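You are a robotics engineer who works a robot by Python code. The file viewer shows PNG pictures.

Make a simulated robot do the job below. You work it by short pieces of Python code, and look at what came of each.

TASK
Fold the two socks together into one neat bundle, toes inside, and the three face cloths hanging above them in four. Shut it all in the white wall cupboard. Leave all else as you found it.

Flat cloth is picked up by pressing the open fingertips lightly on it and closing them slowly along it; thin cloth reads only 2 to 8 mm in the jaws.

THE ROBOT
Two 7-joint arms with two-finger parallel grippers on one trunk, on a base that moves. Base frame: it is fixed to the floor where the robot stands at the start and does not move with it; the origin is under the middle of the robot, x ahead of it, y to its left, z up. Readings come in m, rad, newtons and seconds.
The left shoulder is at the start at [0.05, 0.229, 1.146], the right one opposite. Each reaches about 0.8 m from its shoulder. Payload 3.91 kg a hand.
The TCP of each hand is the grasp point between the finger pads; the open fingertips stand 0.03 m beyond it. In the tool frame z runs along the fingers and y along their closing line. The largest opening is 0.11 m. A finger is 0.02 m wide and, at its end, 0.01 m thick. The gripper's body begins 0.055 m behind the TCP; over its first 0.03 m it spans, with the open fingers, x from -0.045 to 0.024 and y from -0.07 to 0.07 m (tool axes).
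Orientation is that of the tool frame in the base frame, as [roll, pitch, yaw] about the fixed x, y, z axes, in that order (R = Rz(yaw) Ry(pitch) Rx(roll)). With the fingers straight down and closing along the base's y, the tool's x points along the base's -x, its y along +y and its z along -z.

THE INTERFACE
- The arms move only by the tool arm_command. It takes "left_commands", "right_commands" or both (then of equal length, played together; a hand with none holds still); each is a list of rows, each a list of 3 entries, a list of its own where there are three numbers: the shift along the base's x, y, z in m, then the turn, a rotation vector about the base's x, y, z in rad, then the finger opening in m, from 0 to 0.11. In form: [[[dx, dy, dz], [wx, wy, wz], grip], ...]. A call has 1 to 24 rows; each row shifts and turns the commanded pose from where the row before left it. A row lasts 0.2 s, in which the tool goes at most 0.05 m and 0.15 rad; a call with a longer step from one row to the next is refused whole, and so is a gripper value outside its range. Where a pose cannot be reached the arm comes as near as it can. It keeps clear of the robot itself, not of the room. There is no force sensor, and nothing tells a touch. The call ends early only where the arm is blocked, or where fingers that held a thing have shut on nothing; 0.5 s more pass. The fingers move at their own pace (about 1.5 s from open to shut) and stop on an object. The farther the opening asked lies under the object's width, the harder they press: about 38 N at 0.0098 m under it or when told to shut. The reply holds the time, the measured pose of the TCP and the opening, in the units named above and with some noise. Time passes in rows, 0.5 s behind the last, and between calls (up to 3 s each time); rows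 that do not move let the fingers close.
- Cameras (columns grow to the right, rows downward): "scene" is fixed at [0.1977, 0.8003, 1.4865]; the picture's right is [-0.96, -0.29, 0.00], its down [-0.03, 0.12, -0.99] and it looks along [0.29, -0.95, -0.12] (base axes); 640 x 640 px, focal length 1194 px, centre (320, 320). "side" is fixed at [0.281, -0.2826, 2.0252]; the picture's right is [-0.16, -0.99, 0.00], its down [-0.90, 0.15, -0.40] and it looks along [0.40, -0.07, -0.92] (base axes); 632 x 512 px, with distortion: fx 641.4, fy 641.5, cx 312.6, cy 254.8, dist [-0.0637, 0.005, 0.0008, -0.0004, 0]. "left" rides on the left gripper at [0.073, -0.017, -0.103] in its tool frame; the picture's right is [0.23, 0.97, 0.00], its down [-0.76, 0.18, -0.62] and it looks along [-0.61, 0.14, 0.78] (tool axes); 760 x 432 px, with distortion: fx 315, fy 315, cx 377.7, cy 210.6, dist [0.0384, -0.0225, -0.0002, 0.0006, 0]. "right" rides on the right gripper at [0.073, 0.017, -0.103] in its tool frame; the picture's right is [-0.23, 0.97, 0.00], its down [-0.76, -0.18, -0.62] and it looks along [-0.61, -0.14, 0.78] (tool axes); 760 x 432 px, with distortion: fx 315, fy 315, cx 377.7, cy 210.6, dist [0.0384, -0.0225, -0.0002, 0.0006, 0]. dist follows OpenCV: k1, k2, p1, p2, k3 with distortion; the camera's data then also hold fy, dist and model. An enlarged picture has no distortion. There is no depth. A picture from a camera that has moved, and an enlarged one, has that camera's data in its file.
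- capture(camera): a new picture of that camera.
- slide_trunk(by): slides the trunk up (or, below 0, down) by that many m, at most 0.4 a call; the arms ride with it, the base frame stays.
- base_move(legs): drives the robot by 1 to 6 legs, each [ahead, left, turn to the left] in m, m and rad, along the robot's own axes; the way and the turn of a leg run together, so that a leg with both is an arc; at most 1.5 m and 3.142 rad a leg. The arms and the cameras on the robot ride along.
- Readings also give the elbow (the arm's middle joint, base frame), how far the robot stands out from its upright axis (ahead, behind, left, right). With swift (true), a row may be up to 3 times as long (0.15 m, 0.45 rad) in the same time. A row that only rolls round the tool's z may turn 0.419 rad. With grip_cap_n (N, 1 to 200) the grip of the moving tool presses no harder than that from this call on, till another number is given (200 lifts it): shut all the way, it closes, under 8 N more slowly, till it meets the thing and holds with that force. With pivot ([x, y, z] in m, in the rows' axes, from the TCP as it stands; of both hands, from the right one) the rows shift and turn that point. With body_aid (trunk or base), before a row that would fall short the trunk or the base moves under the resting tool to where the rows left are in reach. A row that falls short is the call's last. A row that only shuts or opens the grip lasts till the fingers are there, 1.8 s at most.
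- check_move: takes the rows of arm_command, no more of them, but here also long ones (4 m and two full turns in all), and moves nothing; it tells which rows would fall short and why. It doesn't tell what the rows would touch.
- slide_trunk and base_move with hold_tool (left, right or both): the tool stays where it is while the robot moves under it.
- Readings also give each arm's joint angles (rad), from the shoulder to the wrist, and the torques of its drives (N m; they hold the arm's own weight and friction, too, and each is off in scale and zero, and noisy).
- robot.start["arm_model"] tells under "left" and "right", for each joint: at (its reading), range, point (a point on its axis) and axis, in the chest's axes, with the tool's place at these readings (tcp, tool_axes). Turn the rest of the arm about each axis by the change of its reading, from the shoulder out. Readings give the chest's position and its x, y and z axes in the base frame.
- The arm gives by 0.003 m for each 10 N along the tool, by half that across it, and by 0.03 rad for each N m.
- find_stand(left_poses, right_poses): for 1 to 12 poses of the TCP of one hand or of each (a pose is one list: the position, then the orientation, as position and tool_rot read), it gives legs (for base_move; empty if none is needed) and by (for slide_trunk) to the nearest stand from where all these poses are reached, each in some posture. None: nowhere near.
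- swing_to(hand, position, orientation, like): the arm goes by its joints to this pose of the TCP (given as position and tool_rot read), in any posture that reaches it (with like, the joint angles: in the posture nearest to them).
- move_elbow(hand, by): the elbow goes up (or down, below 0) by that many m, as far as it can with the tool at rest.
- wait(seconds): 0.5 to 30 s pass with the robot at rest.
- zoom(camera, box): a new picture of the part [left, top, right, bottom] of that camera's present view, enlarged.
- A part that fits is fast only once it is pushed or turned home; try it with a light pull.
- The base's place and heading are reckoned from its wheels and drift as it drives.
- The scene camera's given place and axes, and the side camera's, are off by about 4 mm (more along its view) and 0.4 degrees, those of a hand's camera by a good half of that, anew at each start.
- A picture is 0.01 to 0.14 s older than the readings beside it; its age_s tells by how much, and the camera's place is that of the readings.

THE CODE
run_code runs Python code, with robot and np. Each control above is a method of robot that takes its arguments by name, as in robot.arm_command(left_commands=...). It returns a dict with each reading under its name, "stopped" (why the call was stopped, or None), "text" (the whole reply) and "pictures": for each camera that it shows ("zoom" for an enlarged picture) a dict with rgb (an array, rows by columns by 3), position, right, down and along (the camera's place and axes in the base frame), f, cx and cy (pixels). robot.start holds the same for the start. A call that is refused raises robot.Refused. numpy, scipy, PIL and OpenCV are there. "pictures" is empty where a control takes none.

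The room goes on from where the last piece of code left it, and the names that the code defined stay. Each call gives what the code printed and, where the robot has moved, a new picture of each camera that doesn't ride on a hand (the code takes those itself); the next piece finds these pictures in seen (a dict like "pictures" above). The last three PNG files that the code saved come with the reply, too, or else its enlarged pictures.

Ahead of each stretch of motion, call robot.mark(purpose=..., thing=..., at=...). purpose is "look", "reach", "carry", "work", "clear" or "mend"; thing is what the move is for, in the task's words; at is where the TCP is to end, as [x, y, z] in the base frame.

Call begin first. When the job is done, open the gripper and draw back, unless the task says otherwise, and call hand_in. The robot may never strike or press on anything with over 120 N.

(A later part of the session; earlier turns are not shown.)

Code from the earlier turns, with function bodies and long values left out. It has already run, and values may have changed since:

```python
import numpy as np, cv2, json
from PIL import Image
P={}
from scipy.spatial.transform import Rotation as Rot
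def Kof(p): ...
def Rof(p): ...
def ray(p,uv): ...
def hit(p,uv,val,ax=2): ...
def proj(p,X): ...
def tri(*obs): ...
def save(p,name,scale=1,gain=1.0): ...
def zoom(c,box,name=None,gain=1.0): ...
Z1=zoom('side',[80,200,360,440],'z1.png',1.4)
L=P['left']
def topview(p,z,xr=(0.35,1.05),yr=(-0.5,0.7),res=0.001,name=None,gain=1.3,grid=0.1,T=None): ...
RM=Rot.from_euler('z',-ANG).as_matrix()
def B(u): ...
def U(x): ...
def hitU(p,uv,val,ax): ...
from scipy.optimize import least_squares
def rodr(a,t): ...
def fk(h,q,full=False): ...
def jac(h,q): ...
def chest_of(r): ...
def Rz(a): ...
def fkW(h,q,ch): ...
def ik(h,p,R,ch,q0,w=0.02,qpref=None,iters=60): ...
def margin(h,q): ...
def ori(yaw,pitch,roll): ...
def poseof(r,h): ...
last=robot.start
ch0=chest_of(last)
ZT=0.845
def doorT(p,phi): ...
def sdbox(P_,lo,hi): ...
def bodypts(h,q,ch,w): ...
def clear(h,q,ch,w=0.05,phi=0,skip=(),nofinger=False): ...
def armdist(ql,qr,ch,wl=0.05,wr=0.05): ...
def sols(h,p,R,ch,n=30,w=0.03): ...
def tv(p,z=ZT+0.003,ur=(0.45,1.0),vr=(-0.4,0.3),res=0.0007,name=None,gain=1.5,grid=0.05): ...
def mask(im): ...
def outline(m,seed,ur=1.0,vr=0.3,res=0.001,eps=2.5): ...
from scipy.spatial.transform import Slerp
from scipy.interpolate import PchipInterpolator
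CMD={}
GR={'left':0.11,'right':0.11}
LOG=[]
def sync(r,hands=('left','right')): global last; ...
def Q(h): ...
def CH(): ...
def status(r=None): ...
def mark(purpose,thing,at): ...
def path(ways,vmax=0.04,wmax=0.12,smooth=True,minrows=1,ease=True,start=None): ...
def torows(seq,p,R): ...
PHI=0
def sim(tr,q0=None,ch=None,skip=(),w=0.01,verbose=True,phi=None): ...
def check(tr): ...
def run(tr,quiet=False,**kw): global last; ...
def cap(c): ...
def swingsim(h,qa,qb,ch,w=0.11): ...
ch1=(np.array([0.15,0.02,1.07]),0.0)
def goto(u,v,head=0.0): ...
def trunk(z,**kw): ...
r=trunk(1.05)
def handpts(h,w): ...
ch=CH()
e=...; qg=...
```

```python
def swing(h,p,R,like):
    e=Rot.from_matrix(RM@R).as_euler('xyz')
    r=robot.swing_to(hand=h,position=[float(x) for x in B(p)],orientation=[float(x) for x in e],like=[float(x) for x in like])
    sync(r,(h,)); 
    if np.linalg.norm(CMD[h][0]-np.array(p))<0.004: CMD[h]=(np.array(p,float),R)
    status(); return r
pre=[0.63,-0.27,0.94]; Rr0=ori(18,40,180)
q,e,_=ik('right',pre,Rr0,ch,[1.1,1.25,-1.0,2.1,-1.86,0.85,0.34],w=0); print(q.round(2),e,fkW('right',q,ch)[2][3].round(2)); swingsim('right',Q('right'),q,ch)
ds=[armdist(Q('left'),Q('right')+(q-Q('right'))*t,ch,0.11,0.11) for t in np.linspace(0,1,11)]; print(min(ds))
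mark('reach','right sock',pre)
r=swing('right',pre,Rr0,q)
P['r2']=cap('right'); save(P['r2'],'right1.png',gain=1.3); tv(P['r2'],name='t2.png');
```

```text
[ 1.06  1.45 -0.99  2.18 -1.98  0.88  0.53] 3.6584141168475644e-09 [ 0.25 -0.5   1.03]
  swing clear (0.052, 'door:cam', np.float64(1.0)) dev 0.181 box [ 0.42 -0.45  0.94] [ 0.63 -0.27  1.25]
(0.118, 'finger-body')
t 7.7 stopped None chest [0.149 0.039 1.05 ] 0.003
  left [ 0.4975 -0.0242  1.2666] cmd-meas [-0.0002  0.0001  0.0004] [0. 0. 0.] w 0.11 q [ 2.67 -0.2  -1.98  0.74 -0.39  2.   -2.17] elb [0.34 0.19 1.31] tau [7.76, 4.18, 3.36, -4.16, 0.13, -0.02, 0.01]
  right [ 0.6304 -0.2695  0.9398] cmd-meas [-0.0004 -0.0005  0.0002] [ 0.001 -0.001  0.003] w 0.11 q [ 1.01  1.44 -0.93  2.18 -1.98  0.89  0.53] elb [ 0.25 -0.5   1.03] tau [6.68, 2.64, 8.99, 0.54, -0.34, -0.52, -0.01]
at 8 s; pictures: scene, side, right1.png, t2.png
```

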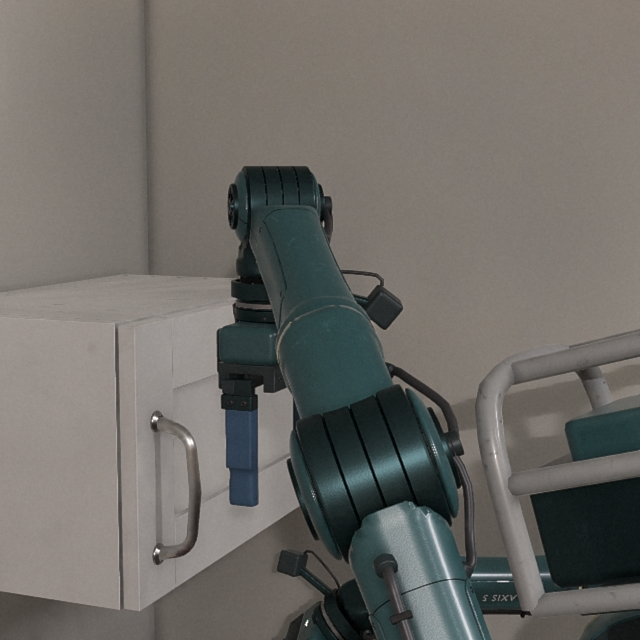

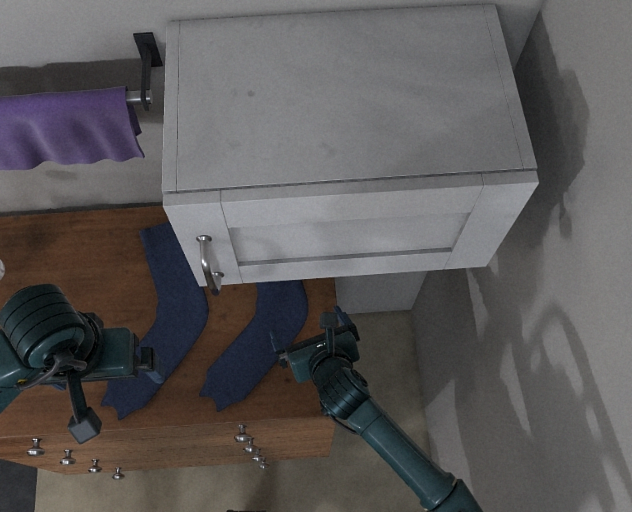

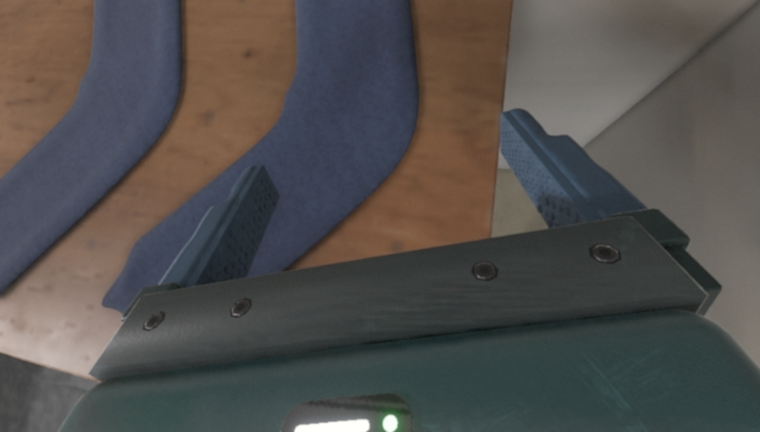

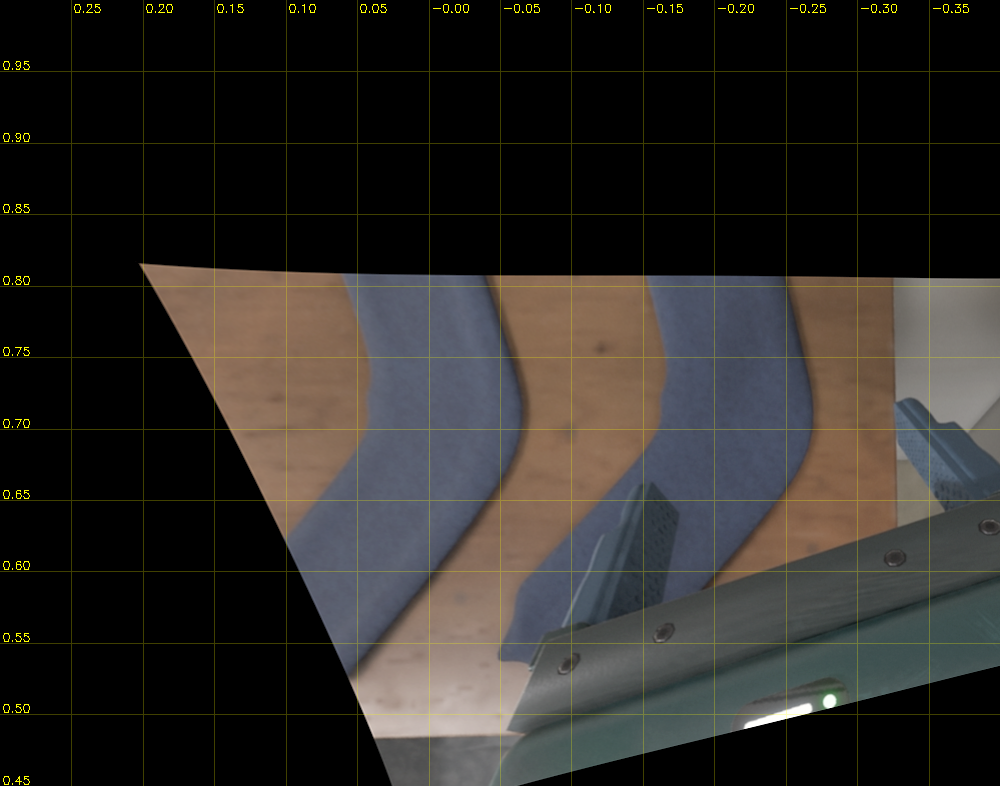

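```python
from scipy.ndimage import map_coordinates, distance_transform_edt
def blue(im): a=cv2.GaussianBlur(im.astype(np.float32),(0,0),1.0); return (a[...,2]-a[...,0])/(a.sum(2)+1)
# reference: side camera zoom (start), sock outlines
RES=0.0005; UR=(0.45,1.0); VR=(-0.4,0.3)
def tmap(p,z): return topview(p,z,UR,VR,RES,None,1.0,0,T=B)
ref=tmap(Z1,ZT+0.003); bref=blue(ref)
def edges(p,thr=None,roi=None):
    b=blue(p['rgb']); m=(b>(-0.02 if thr is None else thr)).astype(np.uint8)
    cs=cv2.findContours(m,cv2.RETR_LIST,cv2.CHAIN_APPROX_NONE)[0]; return np.vstack([c[:,0] for c in cs if len(c)>60]).astype(float)
m=(bref>-0.03); sd=(distance_transform_edt(~m)-distance_transform_edt(m))*RES
def fitz(p,keep,thr=-0.03):
    uv=edges(p,thr)[::3]; rays=np.array([U(ray(p,x)[1]) for x in uv]); o=U(p['position'])
    def W(x):
        X=o+rays*((x[3]-o[2])/rays[:,2])[:,None]; c=np.array([0.65,-0.1]); d=X[:,:2]-c
        return c+d@Rz(x[2])[:2,:2].T+x[:2]
    x=np.array([0,0,0,ZT+0.008])
    for it in range(3):
        X=W(x); r=map_coordinates(sd,[(UR[1]-X[:,0])/RES,(VR[1]-X[:,1])/RES],order=1,mode='nearest')
        k=keep(uv,X)&(np.abs(r)<(0.02,0.006,0.004)[it])&(X[:,0]<0.755)
        f=lambda x:(lambda X:map_coordinates(sd,[(UR[1]-X[k,0])/RES,(VR[1]-X[k,1])/RES],order=1,mode='nearest'))(W(x))
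        s=least_squares(f,x,loss='soft_l1',f_scale=0.0007,x_scale=[0.001,0.001,0.01,0.001],diff_step=None); x=s.x
    print('du,dv,dth,z',x,'n',k.sum(),'rms',np.sqrt(np.mean(s.fun**2)).round(4),'cam',o)
    return x
fitz(P['r2'],lambda uv,X:(uv[:,0]>3)&(uv[:,1]>3)&(uv[:,0]<440)&~((uv[:,0]>150)&(uv[:,0]<285)&(uv[:,1]>160))&(uv[:,1]<285))
fitz(P['left1'],lambda uv,X:(uv[:,0]<470)&~((uv[:,0]<270)&(uv[:,1]>112)))
fitz(P['right1'],lambda uv,X:(uv[:,0]>400)&~((uv[:,0]>497)&(uv[:,0]<650)&(uv[:,1]>105)))
fitz(L,lambda uv,X:(uv[:,0]>262)&(uv[:,0]<420)&(uv[:,1]<200)&(uv[:,1]>90))
print(U(tri((P['r2'],(247,55)),(Z1,(326,246)))[0]))
save(P['r2'],'right1.png',scale=2,gain=1.3)
```

```text
du,dv,dth,z [ 0.0109 -0.0077 -0.0124  0.859 ] n 247 rms 0.0007 cam [ 0.6047 -0.2959  1.0621]
du,dv,dth,z [ 0.003   0.006  -0.0016  0.8448] n 182 rms 0.0014 cam [ 0.4245 -0.0409  1.3704]
du,dv,dth,z [0.0014 0.0019 0.0077 0.8424] n 136 rms 0.0017 cam [ 0.3431 -0.266   1.3579]
du,dv,dth,z [-0.0055  0.0054  0.0087  0.8361] n 119 rms 0.0019 cam [ 0.2816 -0.0553  1.4662]
[ 0.7205 -0.126   0.8624]
at 8 s; pictures: right1.png
```

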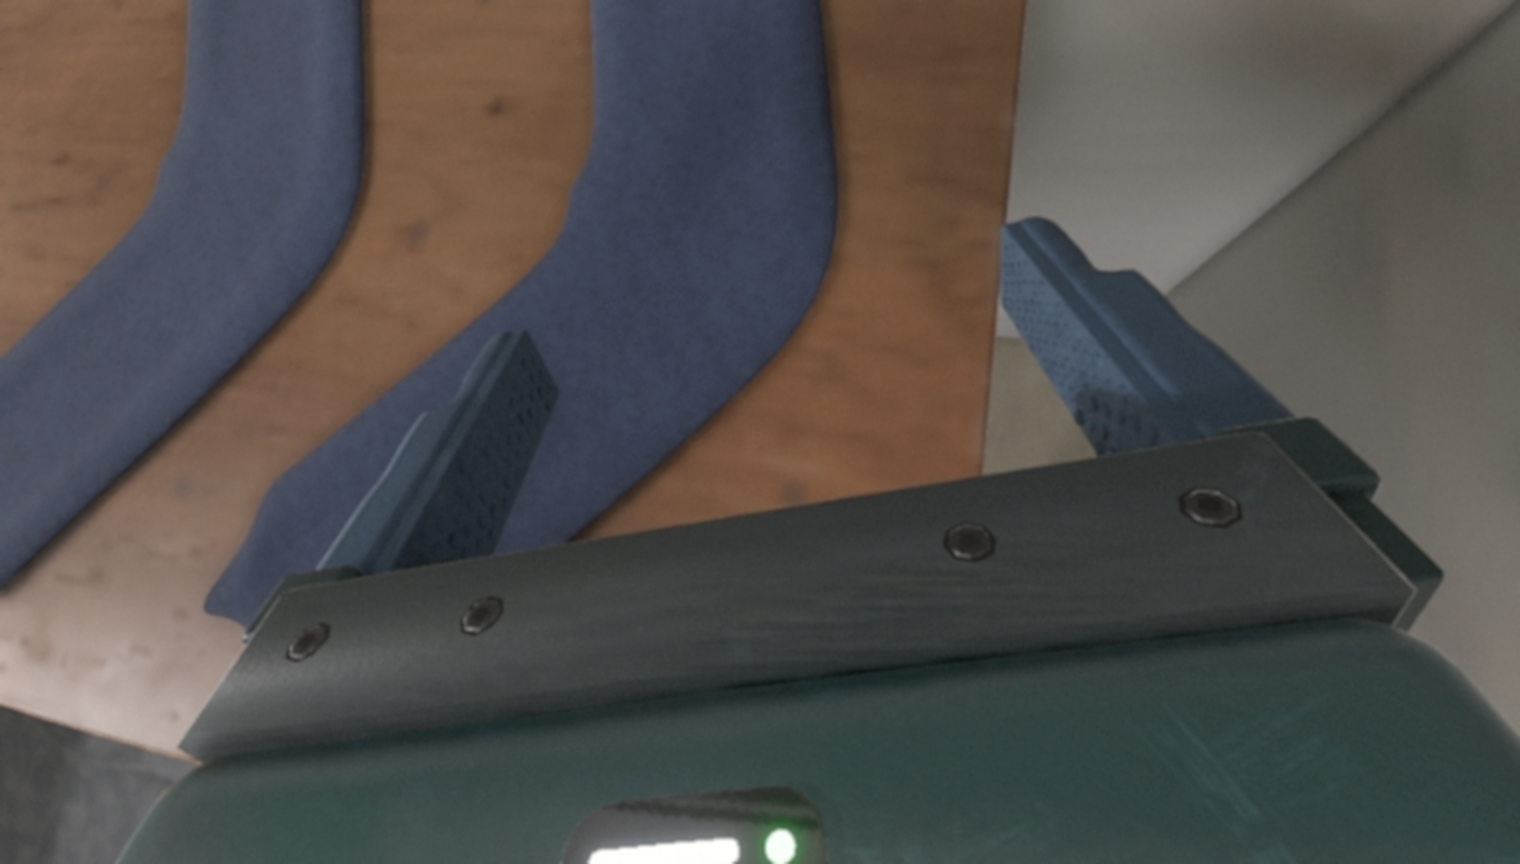

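```python
for h,p in (('right',P['r2']),):
    tp,R=poseof(last,h)
    for x in(-0.01,0.01):
        for y in(-0.055,0.055): print(h,x,y,proj(p,B(tp+R@[x,y,0.03])).round(1))
pl=cap('left'); tp,R=poseof(last,'left')
for x in(-0.01,0.01):
    for y in(-0.055,0.055): print('left',x,y,proj(pl,B(tp+R@[x,y,0.03])).round(1))
def overlay(p,pts,name,gain=1.4,scale=1,lines=None):
    im=(255*(p['rgb']/255.)**(1/gain)).astype(np.uint8)
    im=cv2.resize(im,None,fx=scale,fy=scale,interpolation=cv2.INTER_CUBIC)
    if len(pts):
        for u in (proj(p,B(np.array(pts)))+0.5)*scale-0.5:
            if abs(u).max()<5000: cv2.circle(im,(int(round(u[0])),int(round(u[1]))),2,(255,255,0),-1)
    Image.fromarray(im).save(name)
def tips(h):
    tp,R=poseof(last,h); w=last[h+'_gripper_width']/2
    return [tp+R@[x,s*y,0.03] for x in(-0.01,0.01) for y in(w,w+0.01) for s in(-1,1)]
overlay(zoom('right',[200,80,560,260]),tips('right'),'z1.png',scale=1.5)
overlay(zoom('left',[200,80,560,260]),tips('left'),'z2.png',scale=1.5)
overlay(zoom('side',[255,290,375,390]),tips('right'),'z3.png',gain=1.8)
```

```text
right -0.01 -0.055 [[279.6 196.6]]
right -0.01 0.055 [[496.4 153.5]]
right 0.01 -0.055 [[262.2 163.9]]
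right 0.01 0.055 [[496.5 113.1]]
left -0.01 -0.055 [[258.  155.8]]
left -0.01 0.055 [[474.9 198.2]]
left 0.01 -0.055 [[257.7 115.5]]
left 0.01 0.055 [[492.3 165.6]]
at 8 s; pictures: z1.png, z2.png, z3.png
```

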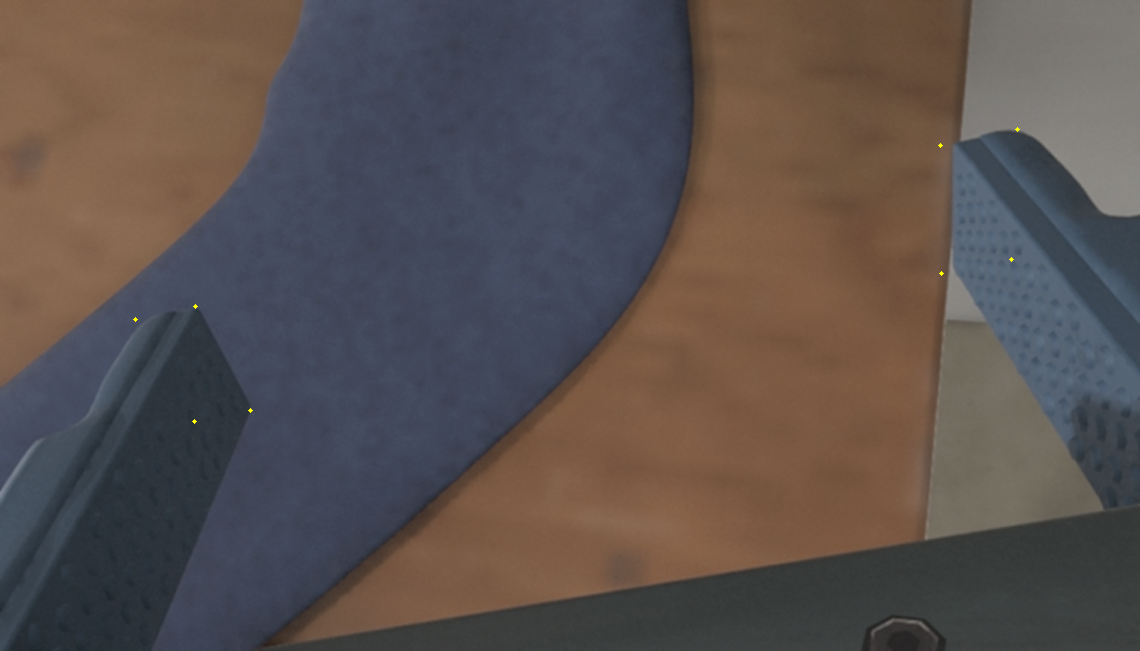

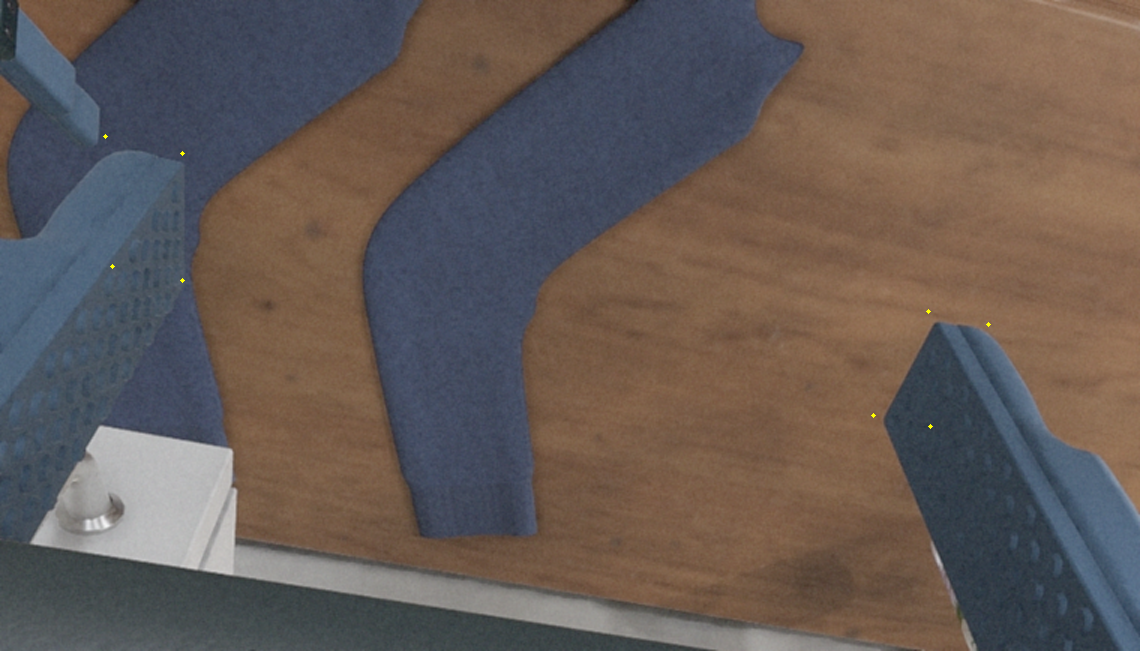

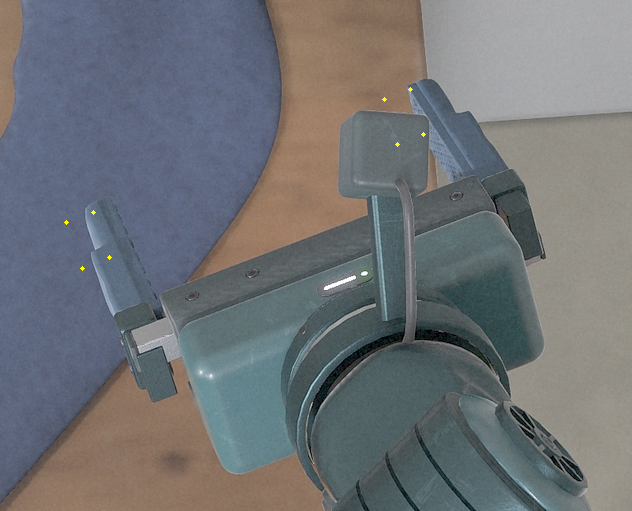

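```python
Rr1=ori(16,38,180); Rl1=ori(49,83,0)
ways={'right':[([0.70,-0.25,0.90],Rr1,0.08),([0.78,-0.222,0.897],Rr1,0.06),([0.85,-0.20,0.897],Rr1,0.05)],
      'left':[([0.515,-0.05,1.06],ori(30,86,0),0.08),([0.545,-0.09,0.94],Rl1,0.06),([0.57,-0.12,0.908],Rl1,0.05)]}
tr=path(ways); sim(tr); check(tr)
```

```text
sim right 12 rows err 0.0 margin 0.34 clear (0.025, 'cbot:body', 10) dq 0.18 q [ 1.2   0.68 -1.05  1.3  -2.17  0.87  0.3 ] elb [ 0.44 -0.37  0.97]
 sim left 12 rows err 0.0 margin 0.0 clear (0.032, 'handle:body', 11) dq 0.19 q [ 2.08 -0.4  -2.06  1.09 -0.91  1.32 -1.02] elb [0.45 0.13 1.18]
 arms (0.047, 'cam-fore', 11)
every row is in reach
at 8 s; pictures: scene, side
```

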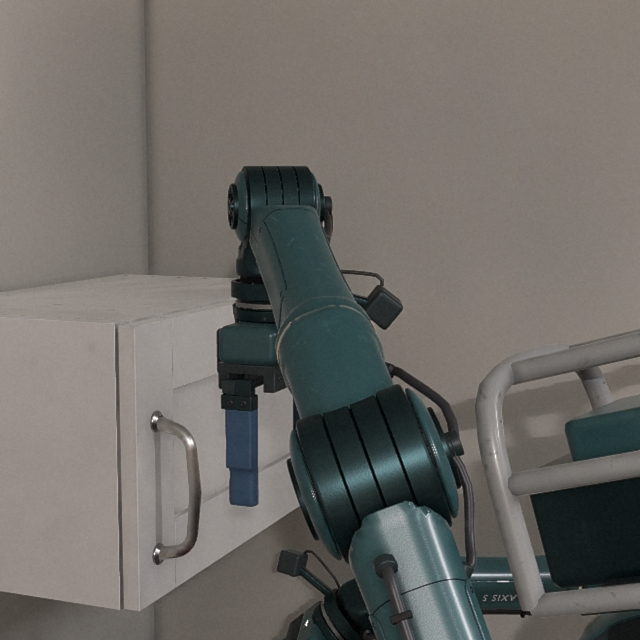

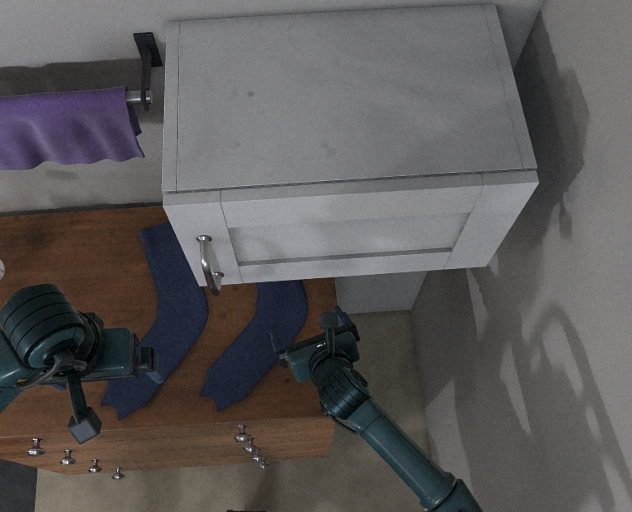

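```python
ways={'right':[([0.69,-0.252,0.90],Rr1,0.08),([0.77,-0.225,0.897],Rr1,0.05)],
      'left':[([0.515,-0.05,1.08],ori(28,86,0),0.08),([0.54,-0.09,0.95],Rl1,0.05)]}
tr=path(ways); sim(tr)
mark('reach','right sock',[0.77,-0.225,0.897])
run(tr)
for h in('left','right'): print(h,clear(h,Q(h),CH(),0.05))
P['r3']=cap('right'); P['l3']=cap('left'); save(P['r3'],'right1.png',gain=1.4); save(P['l3'],'left1.png',gain=1.4); tv(P['r3'],z=0.859,name='t2.png');
```

```text
sim right 10 rows err 0.0 margin 0.34 clear (0.035, 'door:cam', 5) dq 0.09 q [ 1.08  0.94 -1.02  1.69 -2.21  0.91  0.47] elb [ 0.38 -0.43  0.97]
 sim left 10 rows err 0.0 margin 0.0 clear (0.053, 'handle:body', 6) dq 0.18 q [ 2.44 -0.4  -2.24  1.33 -0.49  1.16 -1.15] elb [0.39 0.13 1.26]
 arms (0.073, 'body-body', 9)
t 10.3 stopped None chest [0.149 0.039 1.05 ] 0.003
  left [ 0.5401 -0.0905  0.9493] cmd-meas [-0.0001  0.0005  0.0007] [-0.004 -0.001 -0.002] w 0.0504 q [ 2.27 -0.3  -2.05  1.32 -0.79  1.28 -0.98] elb [0.43 0.16 1.23] tau [10.54, 4.21, 5.77, -4.13, 0.01, -0.04, -0.08]
  right [ 0.7706 -0.2249  0.8969] cmd-meas [-0.0006 -0.0001  0.0001] [ 0.001 -0.001 -0.002] w 0.0496 q [ 1.09  0.94 -1.03  1.69 -2.2   0.9   0.47] elb [ 0.38 -0.43  0.97] tau [11.56, 1.93, 9.48, 2.82, -0.37, -0.69, 0.08]
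left (0.06, 'handle:body')
right (0.027, 'dresser:finger')
at 10 s; pictures: scene, side, right1.png, left1.png, t2.png
```

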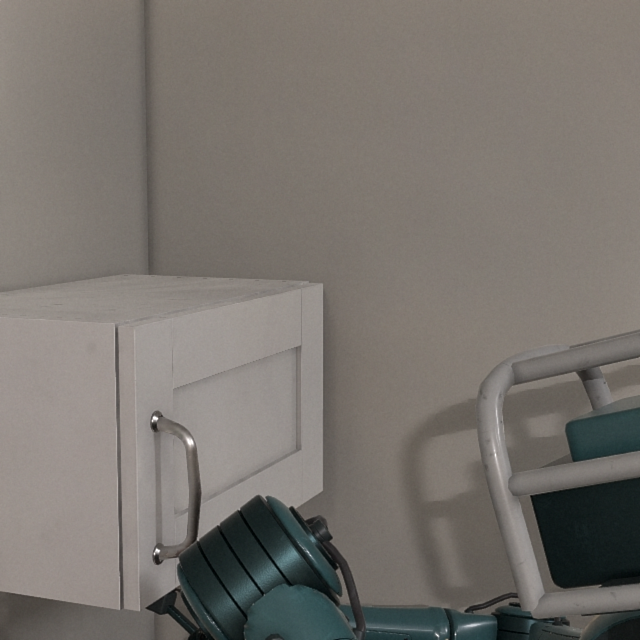

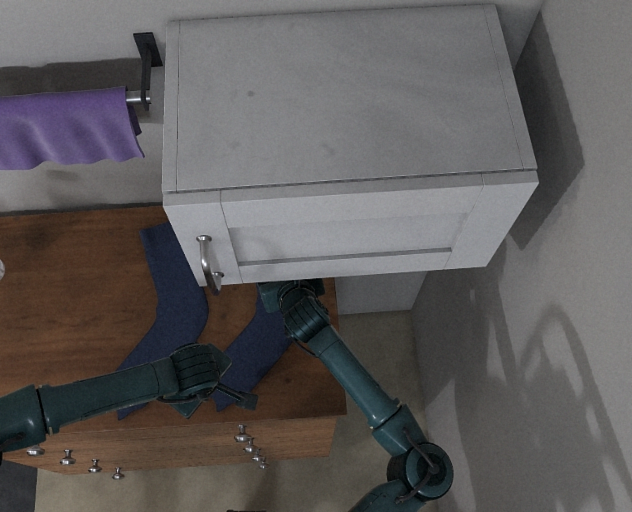

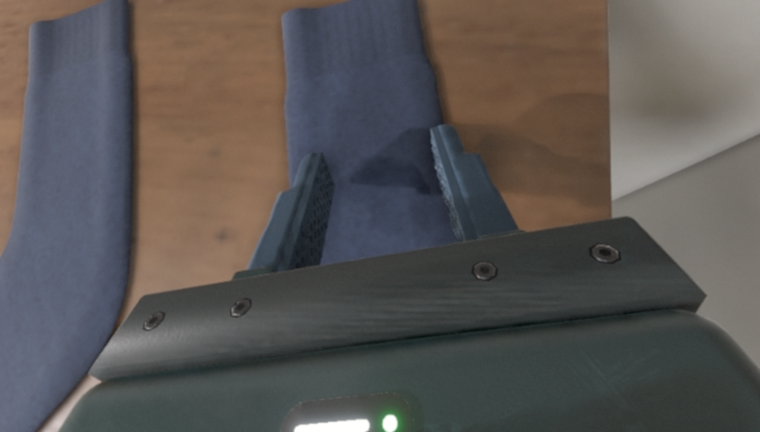

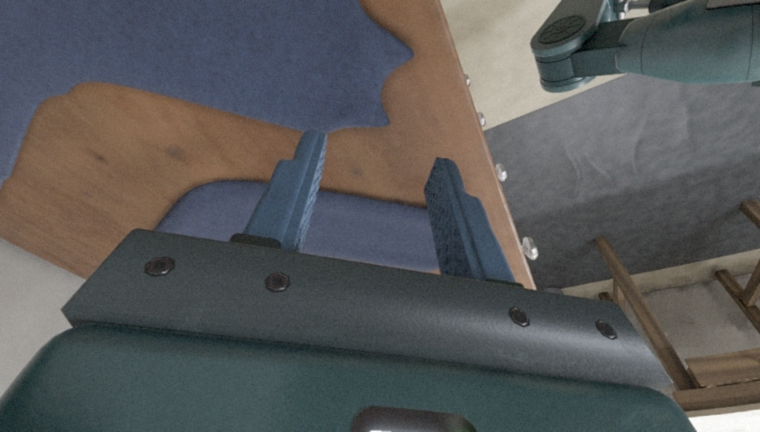

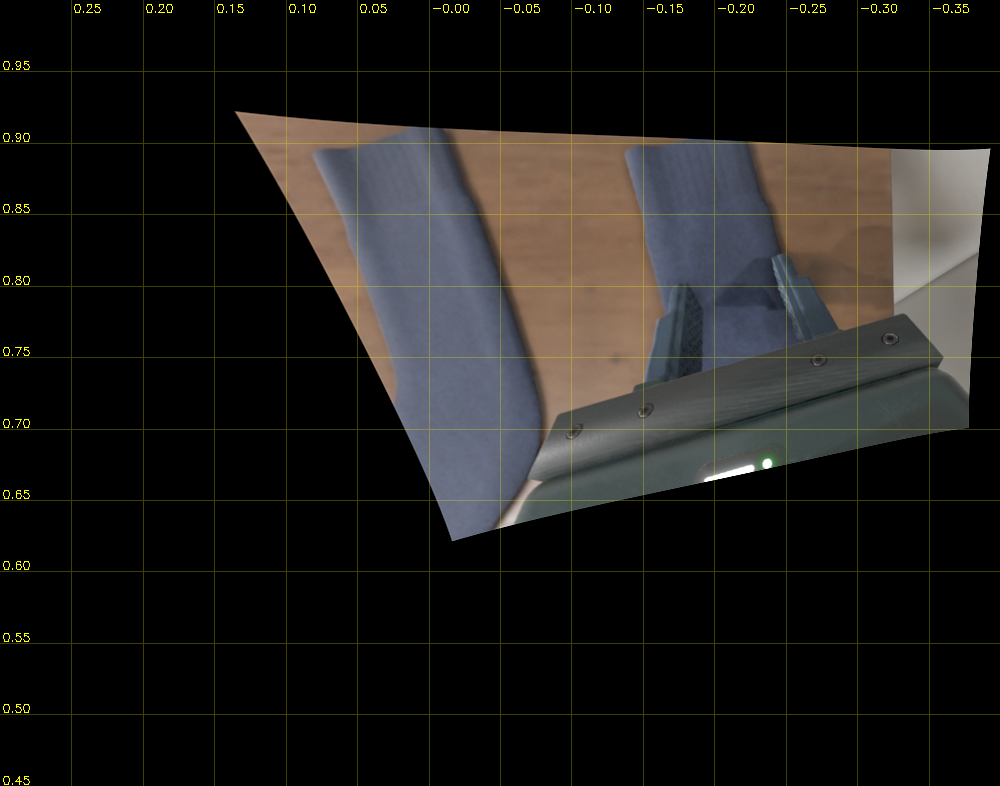

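```python
def zscan(pa,pb,ur,vr,zs=np.arange(0.835,0.88,0.001),res=0.0005):
    sc=[]
    for z in zs:
        a,b=[topview(p,z,ur,vr,res,None,1.0,0,T=B).astype(np.float32).mean(2) for p in(pa,pb)]
        a,b=[cv2.GaussianBlur(x,(0,0),1.5)-cv2.GaussianBlur(x,(0,0),10) for x in(a,b)]
        sc.append((a*b).sum()/np.sqrt((a*a).sum()*(b*b).sum()+1e-9))
    i=int(np.argmax(sc)); return round(float(zs[i]),4),round(float(sc[i]),2)
print('table',zscan(P['r2'],P['r3'],(0.72,0.795),(-0.15,-0.095)),zscan(P['r2'],P['r3'],(0.775,0.795),(-0.32,-0.29)))
print('knot',U(tri((P['r2'],(247,54)),(P['r3'],(218,237)))[0]),tri((P['r2'],(247,54)),(P['r3'],(218,237)))[1])
print('sockA top',zscan(P['r2'],P['r3'],(0.70,0.78),(-0.05,0.0)))
print('sockB top',zscan(P['r2'],P['r3'],(0.76,0.785),(-0.23,-0.195)))
print('left knot',U(tri((P['l3'],(100,157)),(P['left1'],(274,160)))[0]))
print('left table',zscan(P['l3'],P['left1'],(0.55,0.76),(-0.14,-0.06)))
fitz(P['l3'],lambda uv,X:(uv[:,0]>3)&(uv[:,1]>3)&(uv[:,0]<425)&(uv[:,1]<215)&~((uv[:,0]>250)&(uv[:,0]<335)&(uv[:,1]>122)))
zoom('right',[0,0,480,260],'z1.png',1.5); zoom('left',[0,0,520,280],'z2.png',1.5); tv(P['l3'],z=0.853,name='t2.png');
```

```text
table (0.858, 0.25) (0.87, 0.35)
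knot [ 0.7477 -0.1293  0.8596] [0.0002, 0.0002]
sockA top (0.863, 0.8)
sockB top (0.875, 0.32)
left knot [ 0.7282 -0.1485  0.875 ]
left table (0.855, 0.5)
du,dv,dth,z [0.008  0.0024 0.0037 0.8551] n 199 rms 0.0007 cam [ 0.4969 -0.166   1.0424]
at 10 s; pictures: z1.png, z2.png, t2.png
```

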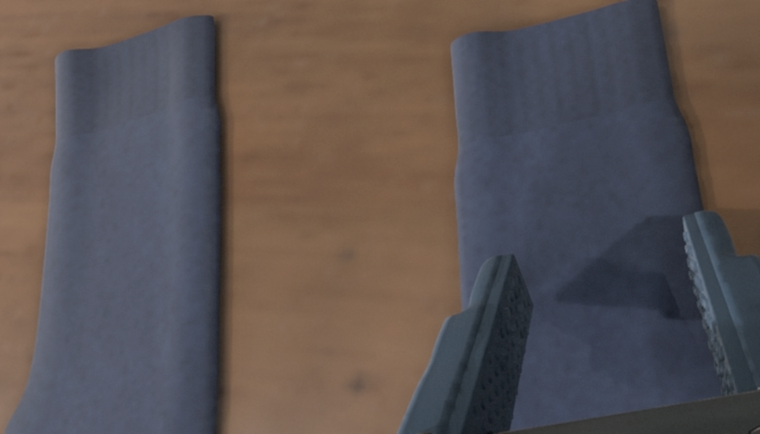

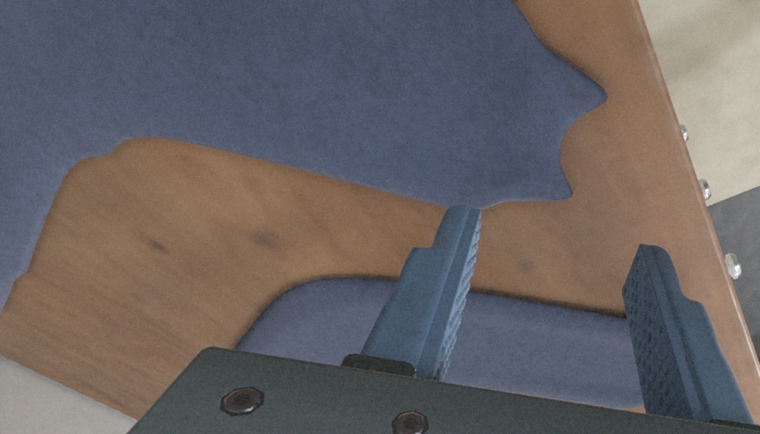

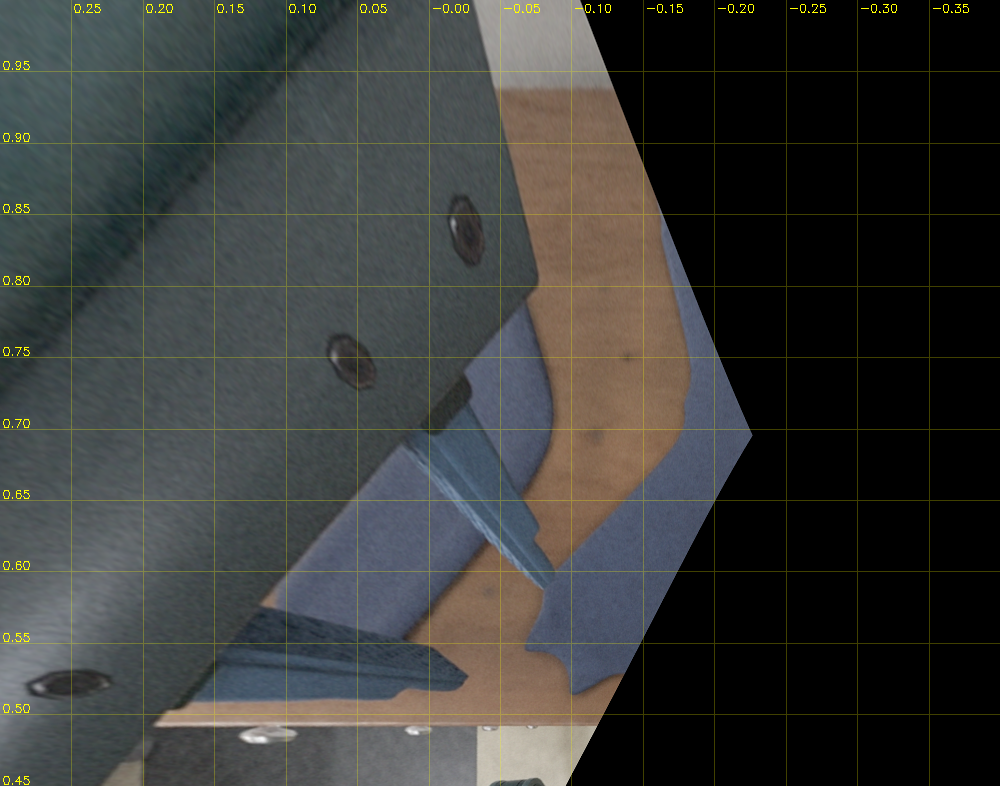

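```python
SIG=np.array([0.3,0.3,0.25,0.25,0.06,0.06,0.06])
def fz(h,r,r0):
    """vertical force on the tip from torque change (N, + = pushed up)"""
    q=np.array(r[h+'_joint angles']); p,R,pts,axs=fk(h,q,True); tip=p+R[:,2]*0.03
    a=np.cross(axs,tip-pts)[:,2]; sg=np.array(SGN[h]); d=(np.array(r[h+'_joint torques'])-np.array(r0[h+'_joint torques']))
    return round(float(-(a*d/SIG**2).sum()/((a/SIG)**2).sum()),1)
SGN={'left':[1]*7,'right':[1]*7}
def step(moves,rows=1,quiet=True,**kw):
    """moves: {hand:(dp,grip)}"""
    tr={h:[(CMD[h][0]+np.array(d)*(i+1)/rows,CMD[h][1],GR[h] if g is None else GR[h]+(g-GR[h])*(i+1)/rows) for i in range(rows)] for h,(d,g) in moves.items()}
    return run(tr,quiet=quiet,**kw)
Rr1=ori(13,38,180)
ways={'right':[([0.835,-0.199,0.901],Rr1,0.05),([0.862,-0.191,0.897],Rr1,0.05)],
      'left':[([0.563,-0.12,0.915],Rl1,0.05),([0.569,-0.126,0.897],Rl1,0.05)]}
tr=path(ways,vmax=0.025); sim(tr)
mark('reach','right sock',[0.862,-0.191,0.888])
run(tr)
r0=step({'left':([0,0,-0.002],None),'right':([0,0,-0.002],None)})
done={'left':False,'right':False}
for i in range(4):
    r=step({h:([0,0,0 if done[h] else -0.002],None) for h in done})
    for h in done:
        f=fz(h,r,r0); print(h,CMD[h][0][2].round(4),(poseof(r,h)[0]-CMD[h][0]).round(4),f,r[h+'_joint torques'])
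        if f>3: done[h]=True
    if all(done.values()): break
P['r4']=cap('right'); P['l4']=cap('left'); save(P['r4'],'right1.png',gain=1.4); save(P['l4'],'left1.png',gain=1.4)
```

```text
sim right 5 rows err 0.0 margin 0.61 clear (0.021, 'door:body', 2) dq 0.12 q [ 1.22  0.63 -1.07  1.25 -2.23  0.88  0.38] elb [ 0.45 -0.36  0.97]
 sim left 5 rows err 0.0 margin 0.0 clear (0.037, 'handle:body', 3) dq 0.11 q [ 2.   -0.4  -2.01  1.07 -1.01  1.35 -0.98] elb [0.46 0.13 1.16]
 arms (0.029, 'cam-fore', 4)
t 11.8 stopped None chest [0.149 0.039 1.05 ] 0.003
  left [ 0.5689 -0.1267  0.8967] cmd-meas [0.0001 0.0007 0.0003] [-0.001 -0.001  0.   ] w 0.0504 q [ 1.98 -0.39 -1.97  1.07 -1.05  1.38 -0.97] elb [0.46 0.13 1.15] tau [10.69, 2.63, 6.81, -3.79, -0.04, 0.08, -0.07]
  right [ 0.8622 -0.1908  0.8973] cmd-meas [-0.0002 -0.0002 -0.0003] [ 0.004 -0.001 -0.004] w 0.0496 q [ 1.22  0.62 -1.07  1.24 -2.23  0.88  0.37] elb [ 0.45 -0.36  0.97] tau [14.58, 0.83, 8.1, 3.58, -0.32, -0.68, 0.07]
left 0.893 [-0.0001 -0.0006 -0.0007] 0.0 [11.1, 2.63, 6.54, -3.55, -0.03, 0.01, 0.04]
right 0.893 [ 0.0003 -0.0002 -0.0001] -0.1 [14.75, 0.06, 8.03, 3.12, -0.3, -0.71, 0.03]
left 0.891 [-0.0001 -0.0004 -0.0005] 1.2 [10.56, 2.63, 6.52, -3.02, -0.04, 0.05, -0.01]
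right 0.891 [ 0.0004 -0.0001 -0.0001] 0.7 [14.27, 0.38, 7.82, 3.34, -0.23, -0.56, 0.0]
left 0.889 [-0.0002 -0.0005  0.001 ] 2.8 [9.65, 2.6, 6.64, -2.59, 0.01, 0.07, 0.02]
right 0.889 [0.0003 0.     0.0014] 2.2 [13.12, 0.63, 6.71, 3.43, -0.15, -0.38, 0.09]
left 0.887 [-0.0001 -0.0005  0.003 ] 5.5 [9.51, 1.55, 5.48, -2.11, 0.07, -0.06, 0.03]
right 0.887 [0.0001 0.     0.0033] 4.9 [10.96, 0.42, 5.15, 3.04, -0.03, -0.03, 0.01]
at 15 s; pictures: scene, side, right1.png, left1.png
```

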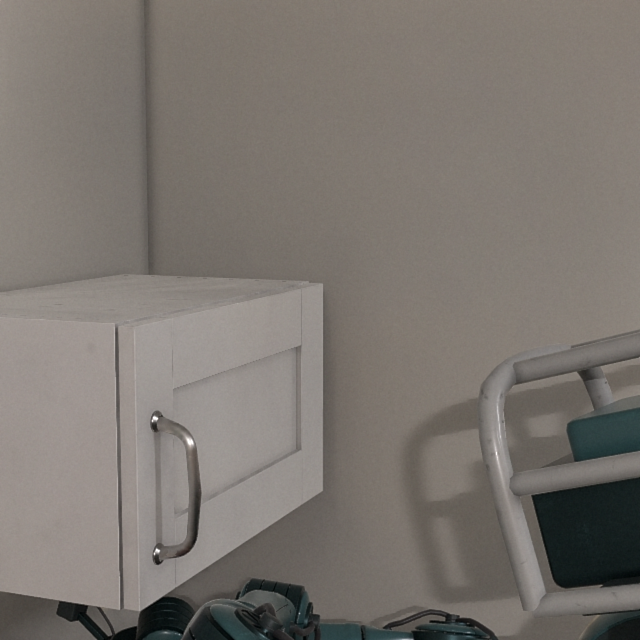

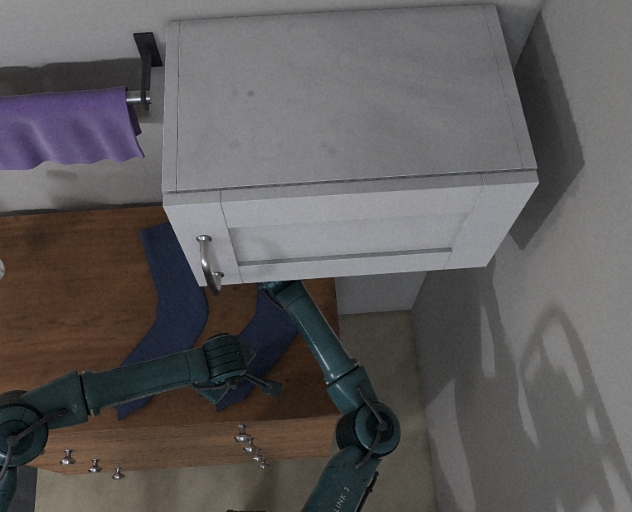

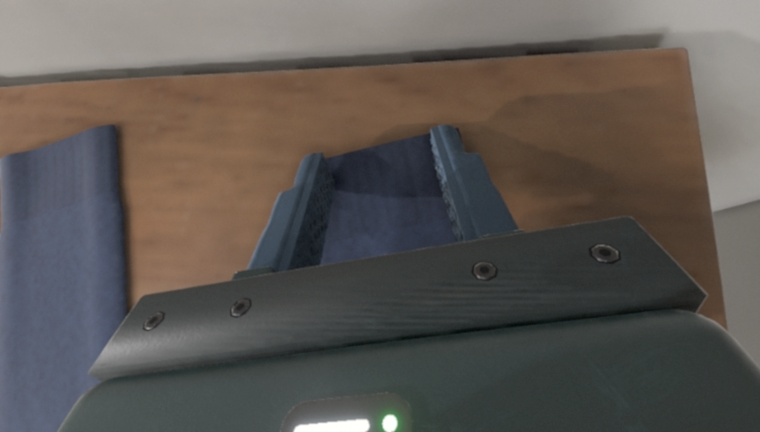

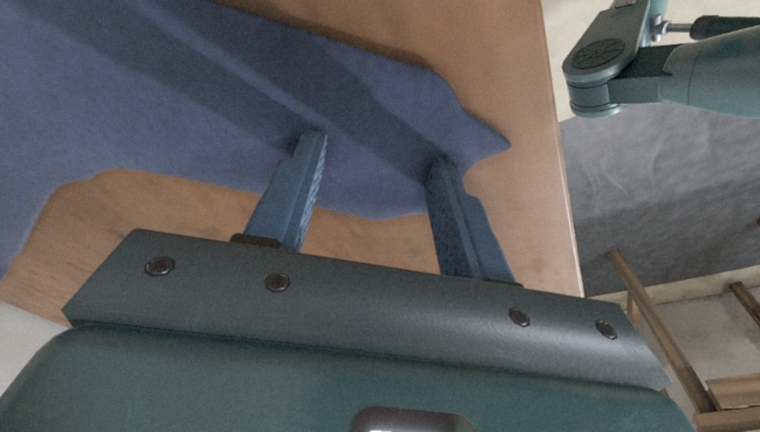

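```python
def close(hands,to=0.0,stepw=0.005,cap_n=15,dz=0.0,quiet=False):
    n=int(np.ceil((max(GR[h] for h in hands)-0.015)/stepw)); n=max(n,0)
    tr={h:[(CMD[h][0]+[0,0,dz*(i+1)/max(n,1)],CMD[h][1],GR[h]+(0.015-GR[h])*(i+1)/n) for i in range(n)]+[(CMD[h][0]+[0,0,dz],CMD[h][1],to)]*2 for h in hands}
    return run(tr,grip_cap_n=cap_n,quiet=quiet)
def look(*cs,gain=1.5):
    for c in cs: P[c+'_']=cap(c); save(P[c+'_'],c+'1.png',gain=gain)
mark('work','right sock',CMD['right'][0])
close(['left','right']); look('right','left')
```

```text
t 19.6 stopped None chest [0.148 0.039 1.05 ] 0.003
  left [ 0.5692 -0.1264  0.89  ] cmd-meas [-0.0002  0.0004 -0.003 ] [ 0.006  0.002 -0.002] w 0.004 q [ 1.94 -0.38 -1.95  1.07 -1.11  1.38 -0.95] elb [0.46 0.14 1.14] tau [9.17, 2.15, 5.87, -2.29, 0.22, -0.02, 0.01]
  right [ 0.8617 -0.1907  0.8903] cmd-meas [ 0.0003 -0.0003 -0.0033] [0.001 0.007 0.004] w 0.0041 q [ 1.21  0.62 -1.07  1.24 -2.25  0.86  0.39] elb [ 0.45 -0.36  0.97] tau [11.83, 0.39, 5.04, 1.95, -0.13, 0.07, -0.02]
at 20 s; pictures: scene, side, right1.png, left1.png
```

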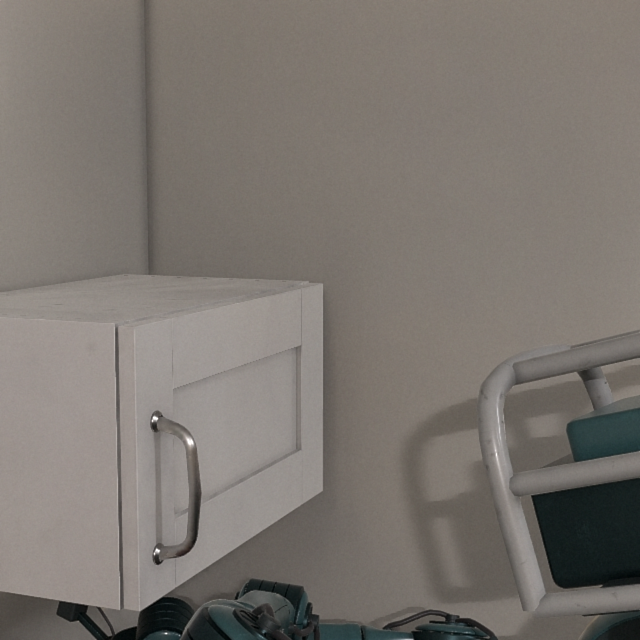

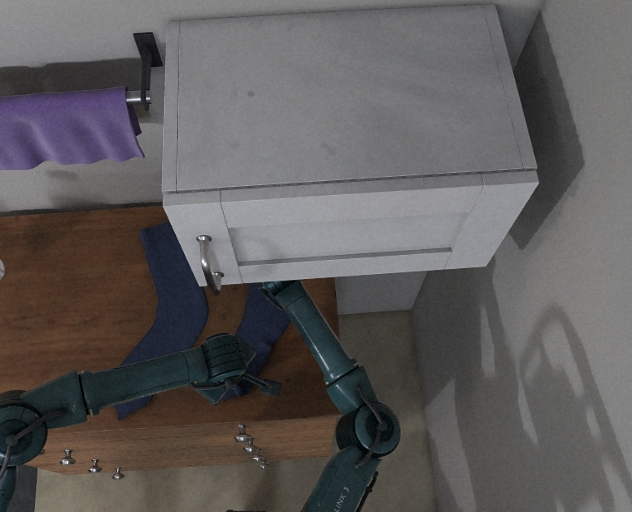

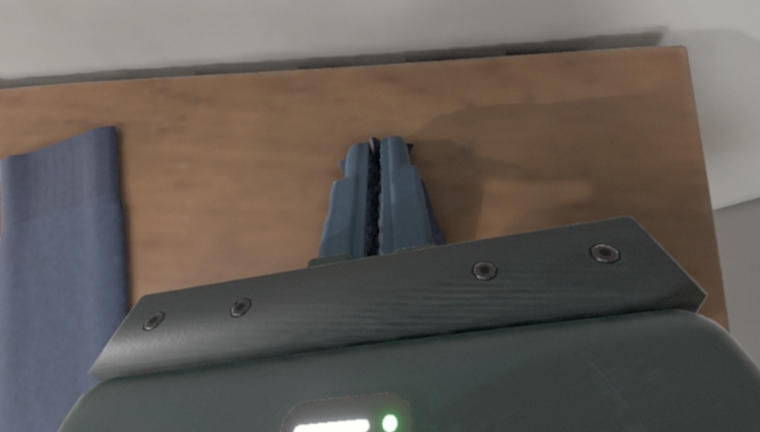

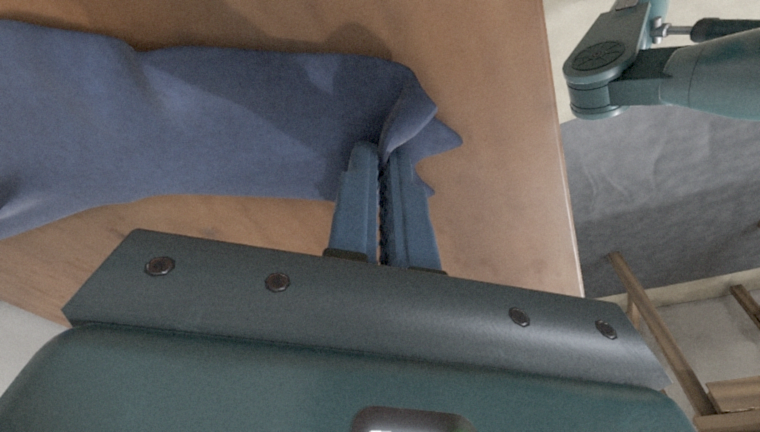

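```python
print('cuffA R corner r4',hitU(P['r4'],(116,126),0.862,2),'r3',hitU(P['r3'],(128,0),0.862,2),'A L corner r3',hitU(P['r3'],(33,25),0.862,2),'r4',hitU(P['r4'],(2,158),0.862,2),'B L',hitU(P['r3'],(283,13),0.862,2))
pr0=np.array([0.862,-0.191,0.890]); pl0=np.array([0.569,-0.126,0.890])
prT=pr0+[-0.003,0.208,0]; plT=pl0+[-0.003,0.184,0]
ways={'right':[(pr0+[0,0.015,0.03],ori(14,33,180),0),(pr0+[-0.001,0.09,0.035],ori(16,32,180),0),(prT+[0,-0.03,0.033],ori(17,33,180),0)],
      'left':[(pl0+[0.001,0.02,0.04],Rl1,0),(pl0+[0.001,0.085,0.06],ori(51,84,0),0),(plT+[0.001,-0.025,0.05],ori(53,85,0),0)]}
tr=path(ways,vmax=[0.016,0.026,0.026]); sim(tr)
mark('carry','right sock',prT)
run(tr); look('right','left'); zoom('side',[60,200,320,440],'z1.png',1.6);
```

```text
cuffA R corner r4 [ 0.9076 -0.0163  0.862 ] r3 [ 0.9068 -0.0149  0.862 ] A L corner r3 [0.8896 0.0714 0.862 ] r4 [0.8854 0.0706 0.862 ] B L [ 0.8919 -0.14    0.862 ]
 sim right 11 rows err 0.0 margin 0.36 clear (0.012, 'cbot:body', 7) dq 0.06 q [ 1.28  0.3  -1.14  1.21 -2.5   0.93  0.65] elb [ 0.49 -0.26  0.97]
 sim left 11 rows err 0.0 margin 0.02 clear (0.028, 'handle:body', 3) dq 0.09 q [ 2.09  0.16 -1.91  1.65 -1.13  1.37 -0.87] elb [0.47 0.3  1.2 ]
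 arms (0.029, 'cam-fore', 0)
t 22.3 stopped None chest [0.149 0.039 1.05 ] 0.003
  left [0.5668 0.0328 0.9398] cmd-meas [0.0002 0.0002 0.0002] [-0.001 -0.004  0.   ] w 0.0038 q [ 2.1   0.15 -1.94  1.65 -1.11  1.35 -0.88] elb [0.47 0.3  1.2 ] tau [11.45, 1.51, 8.26, -3.57, 0.13, 0.14, -0.02]
  right [ 0.8595 -0.0131  0.9235] cmd-meas [-0.0005  0.0001 -0.0005] [-0.     0.007 -0.   ] w 0.004 q [ 1.26  0.29 -1.1   1.21 -2.53  0.94  0.64] elb [ 0.49 -0.26  0.97] tau [15.89, -0.5, 7.76, 3.87, -0.38, -0.71, -0.07]
at 22 s; pictures: scene, side, right1.png, left1.png, z1.png
```

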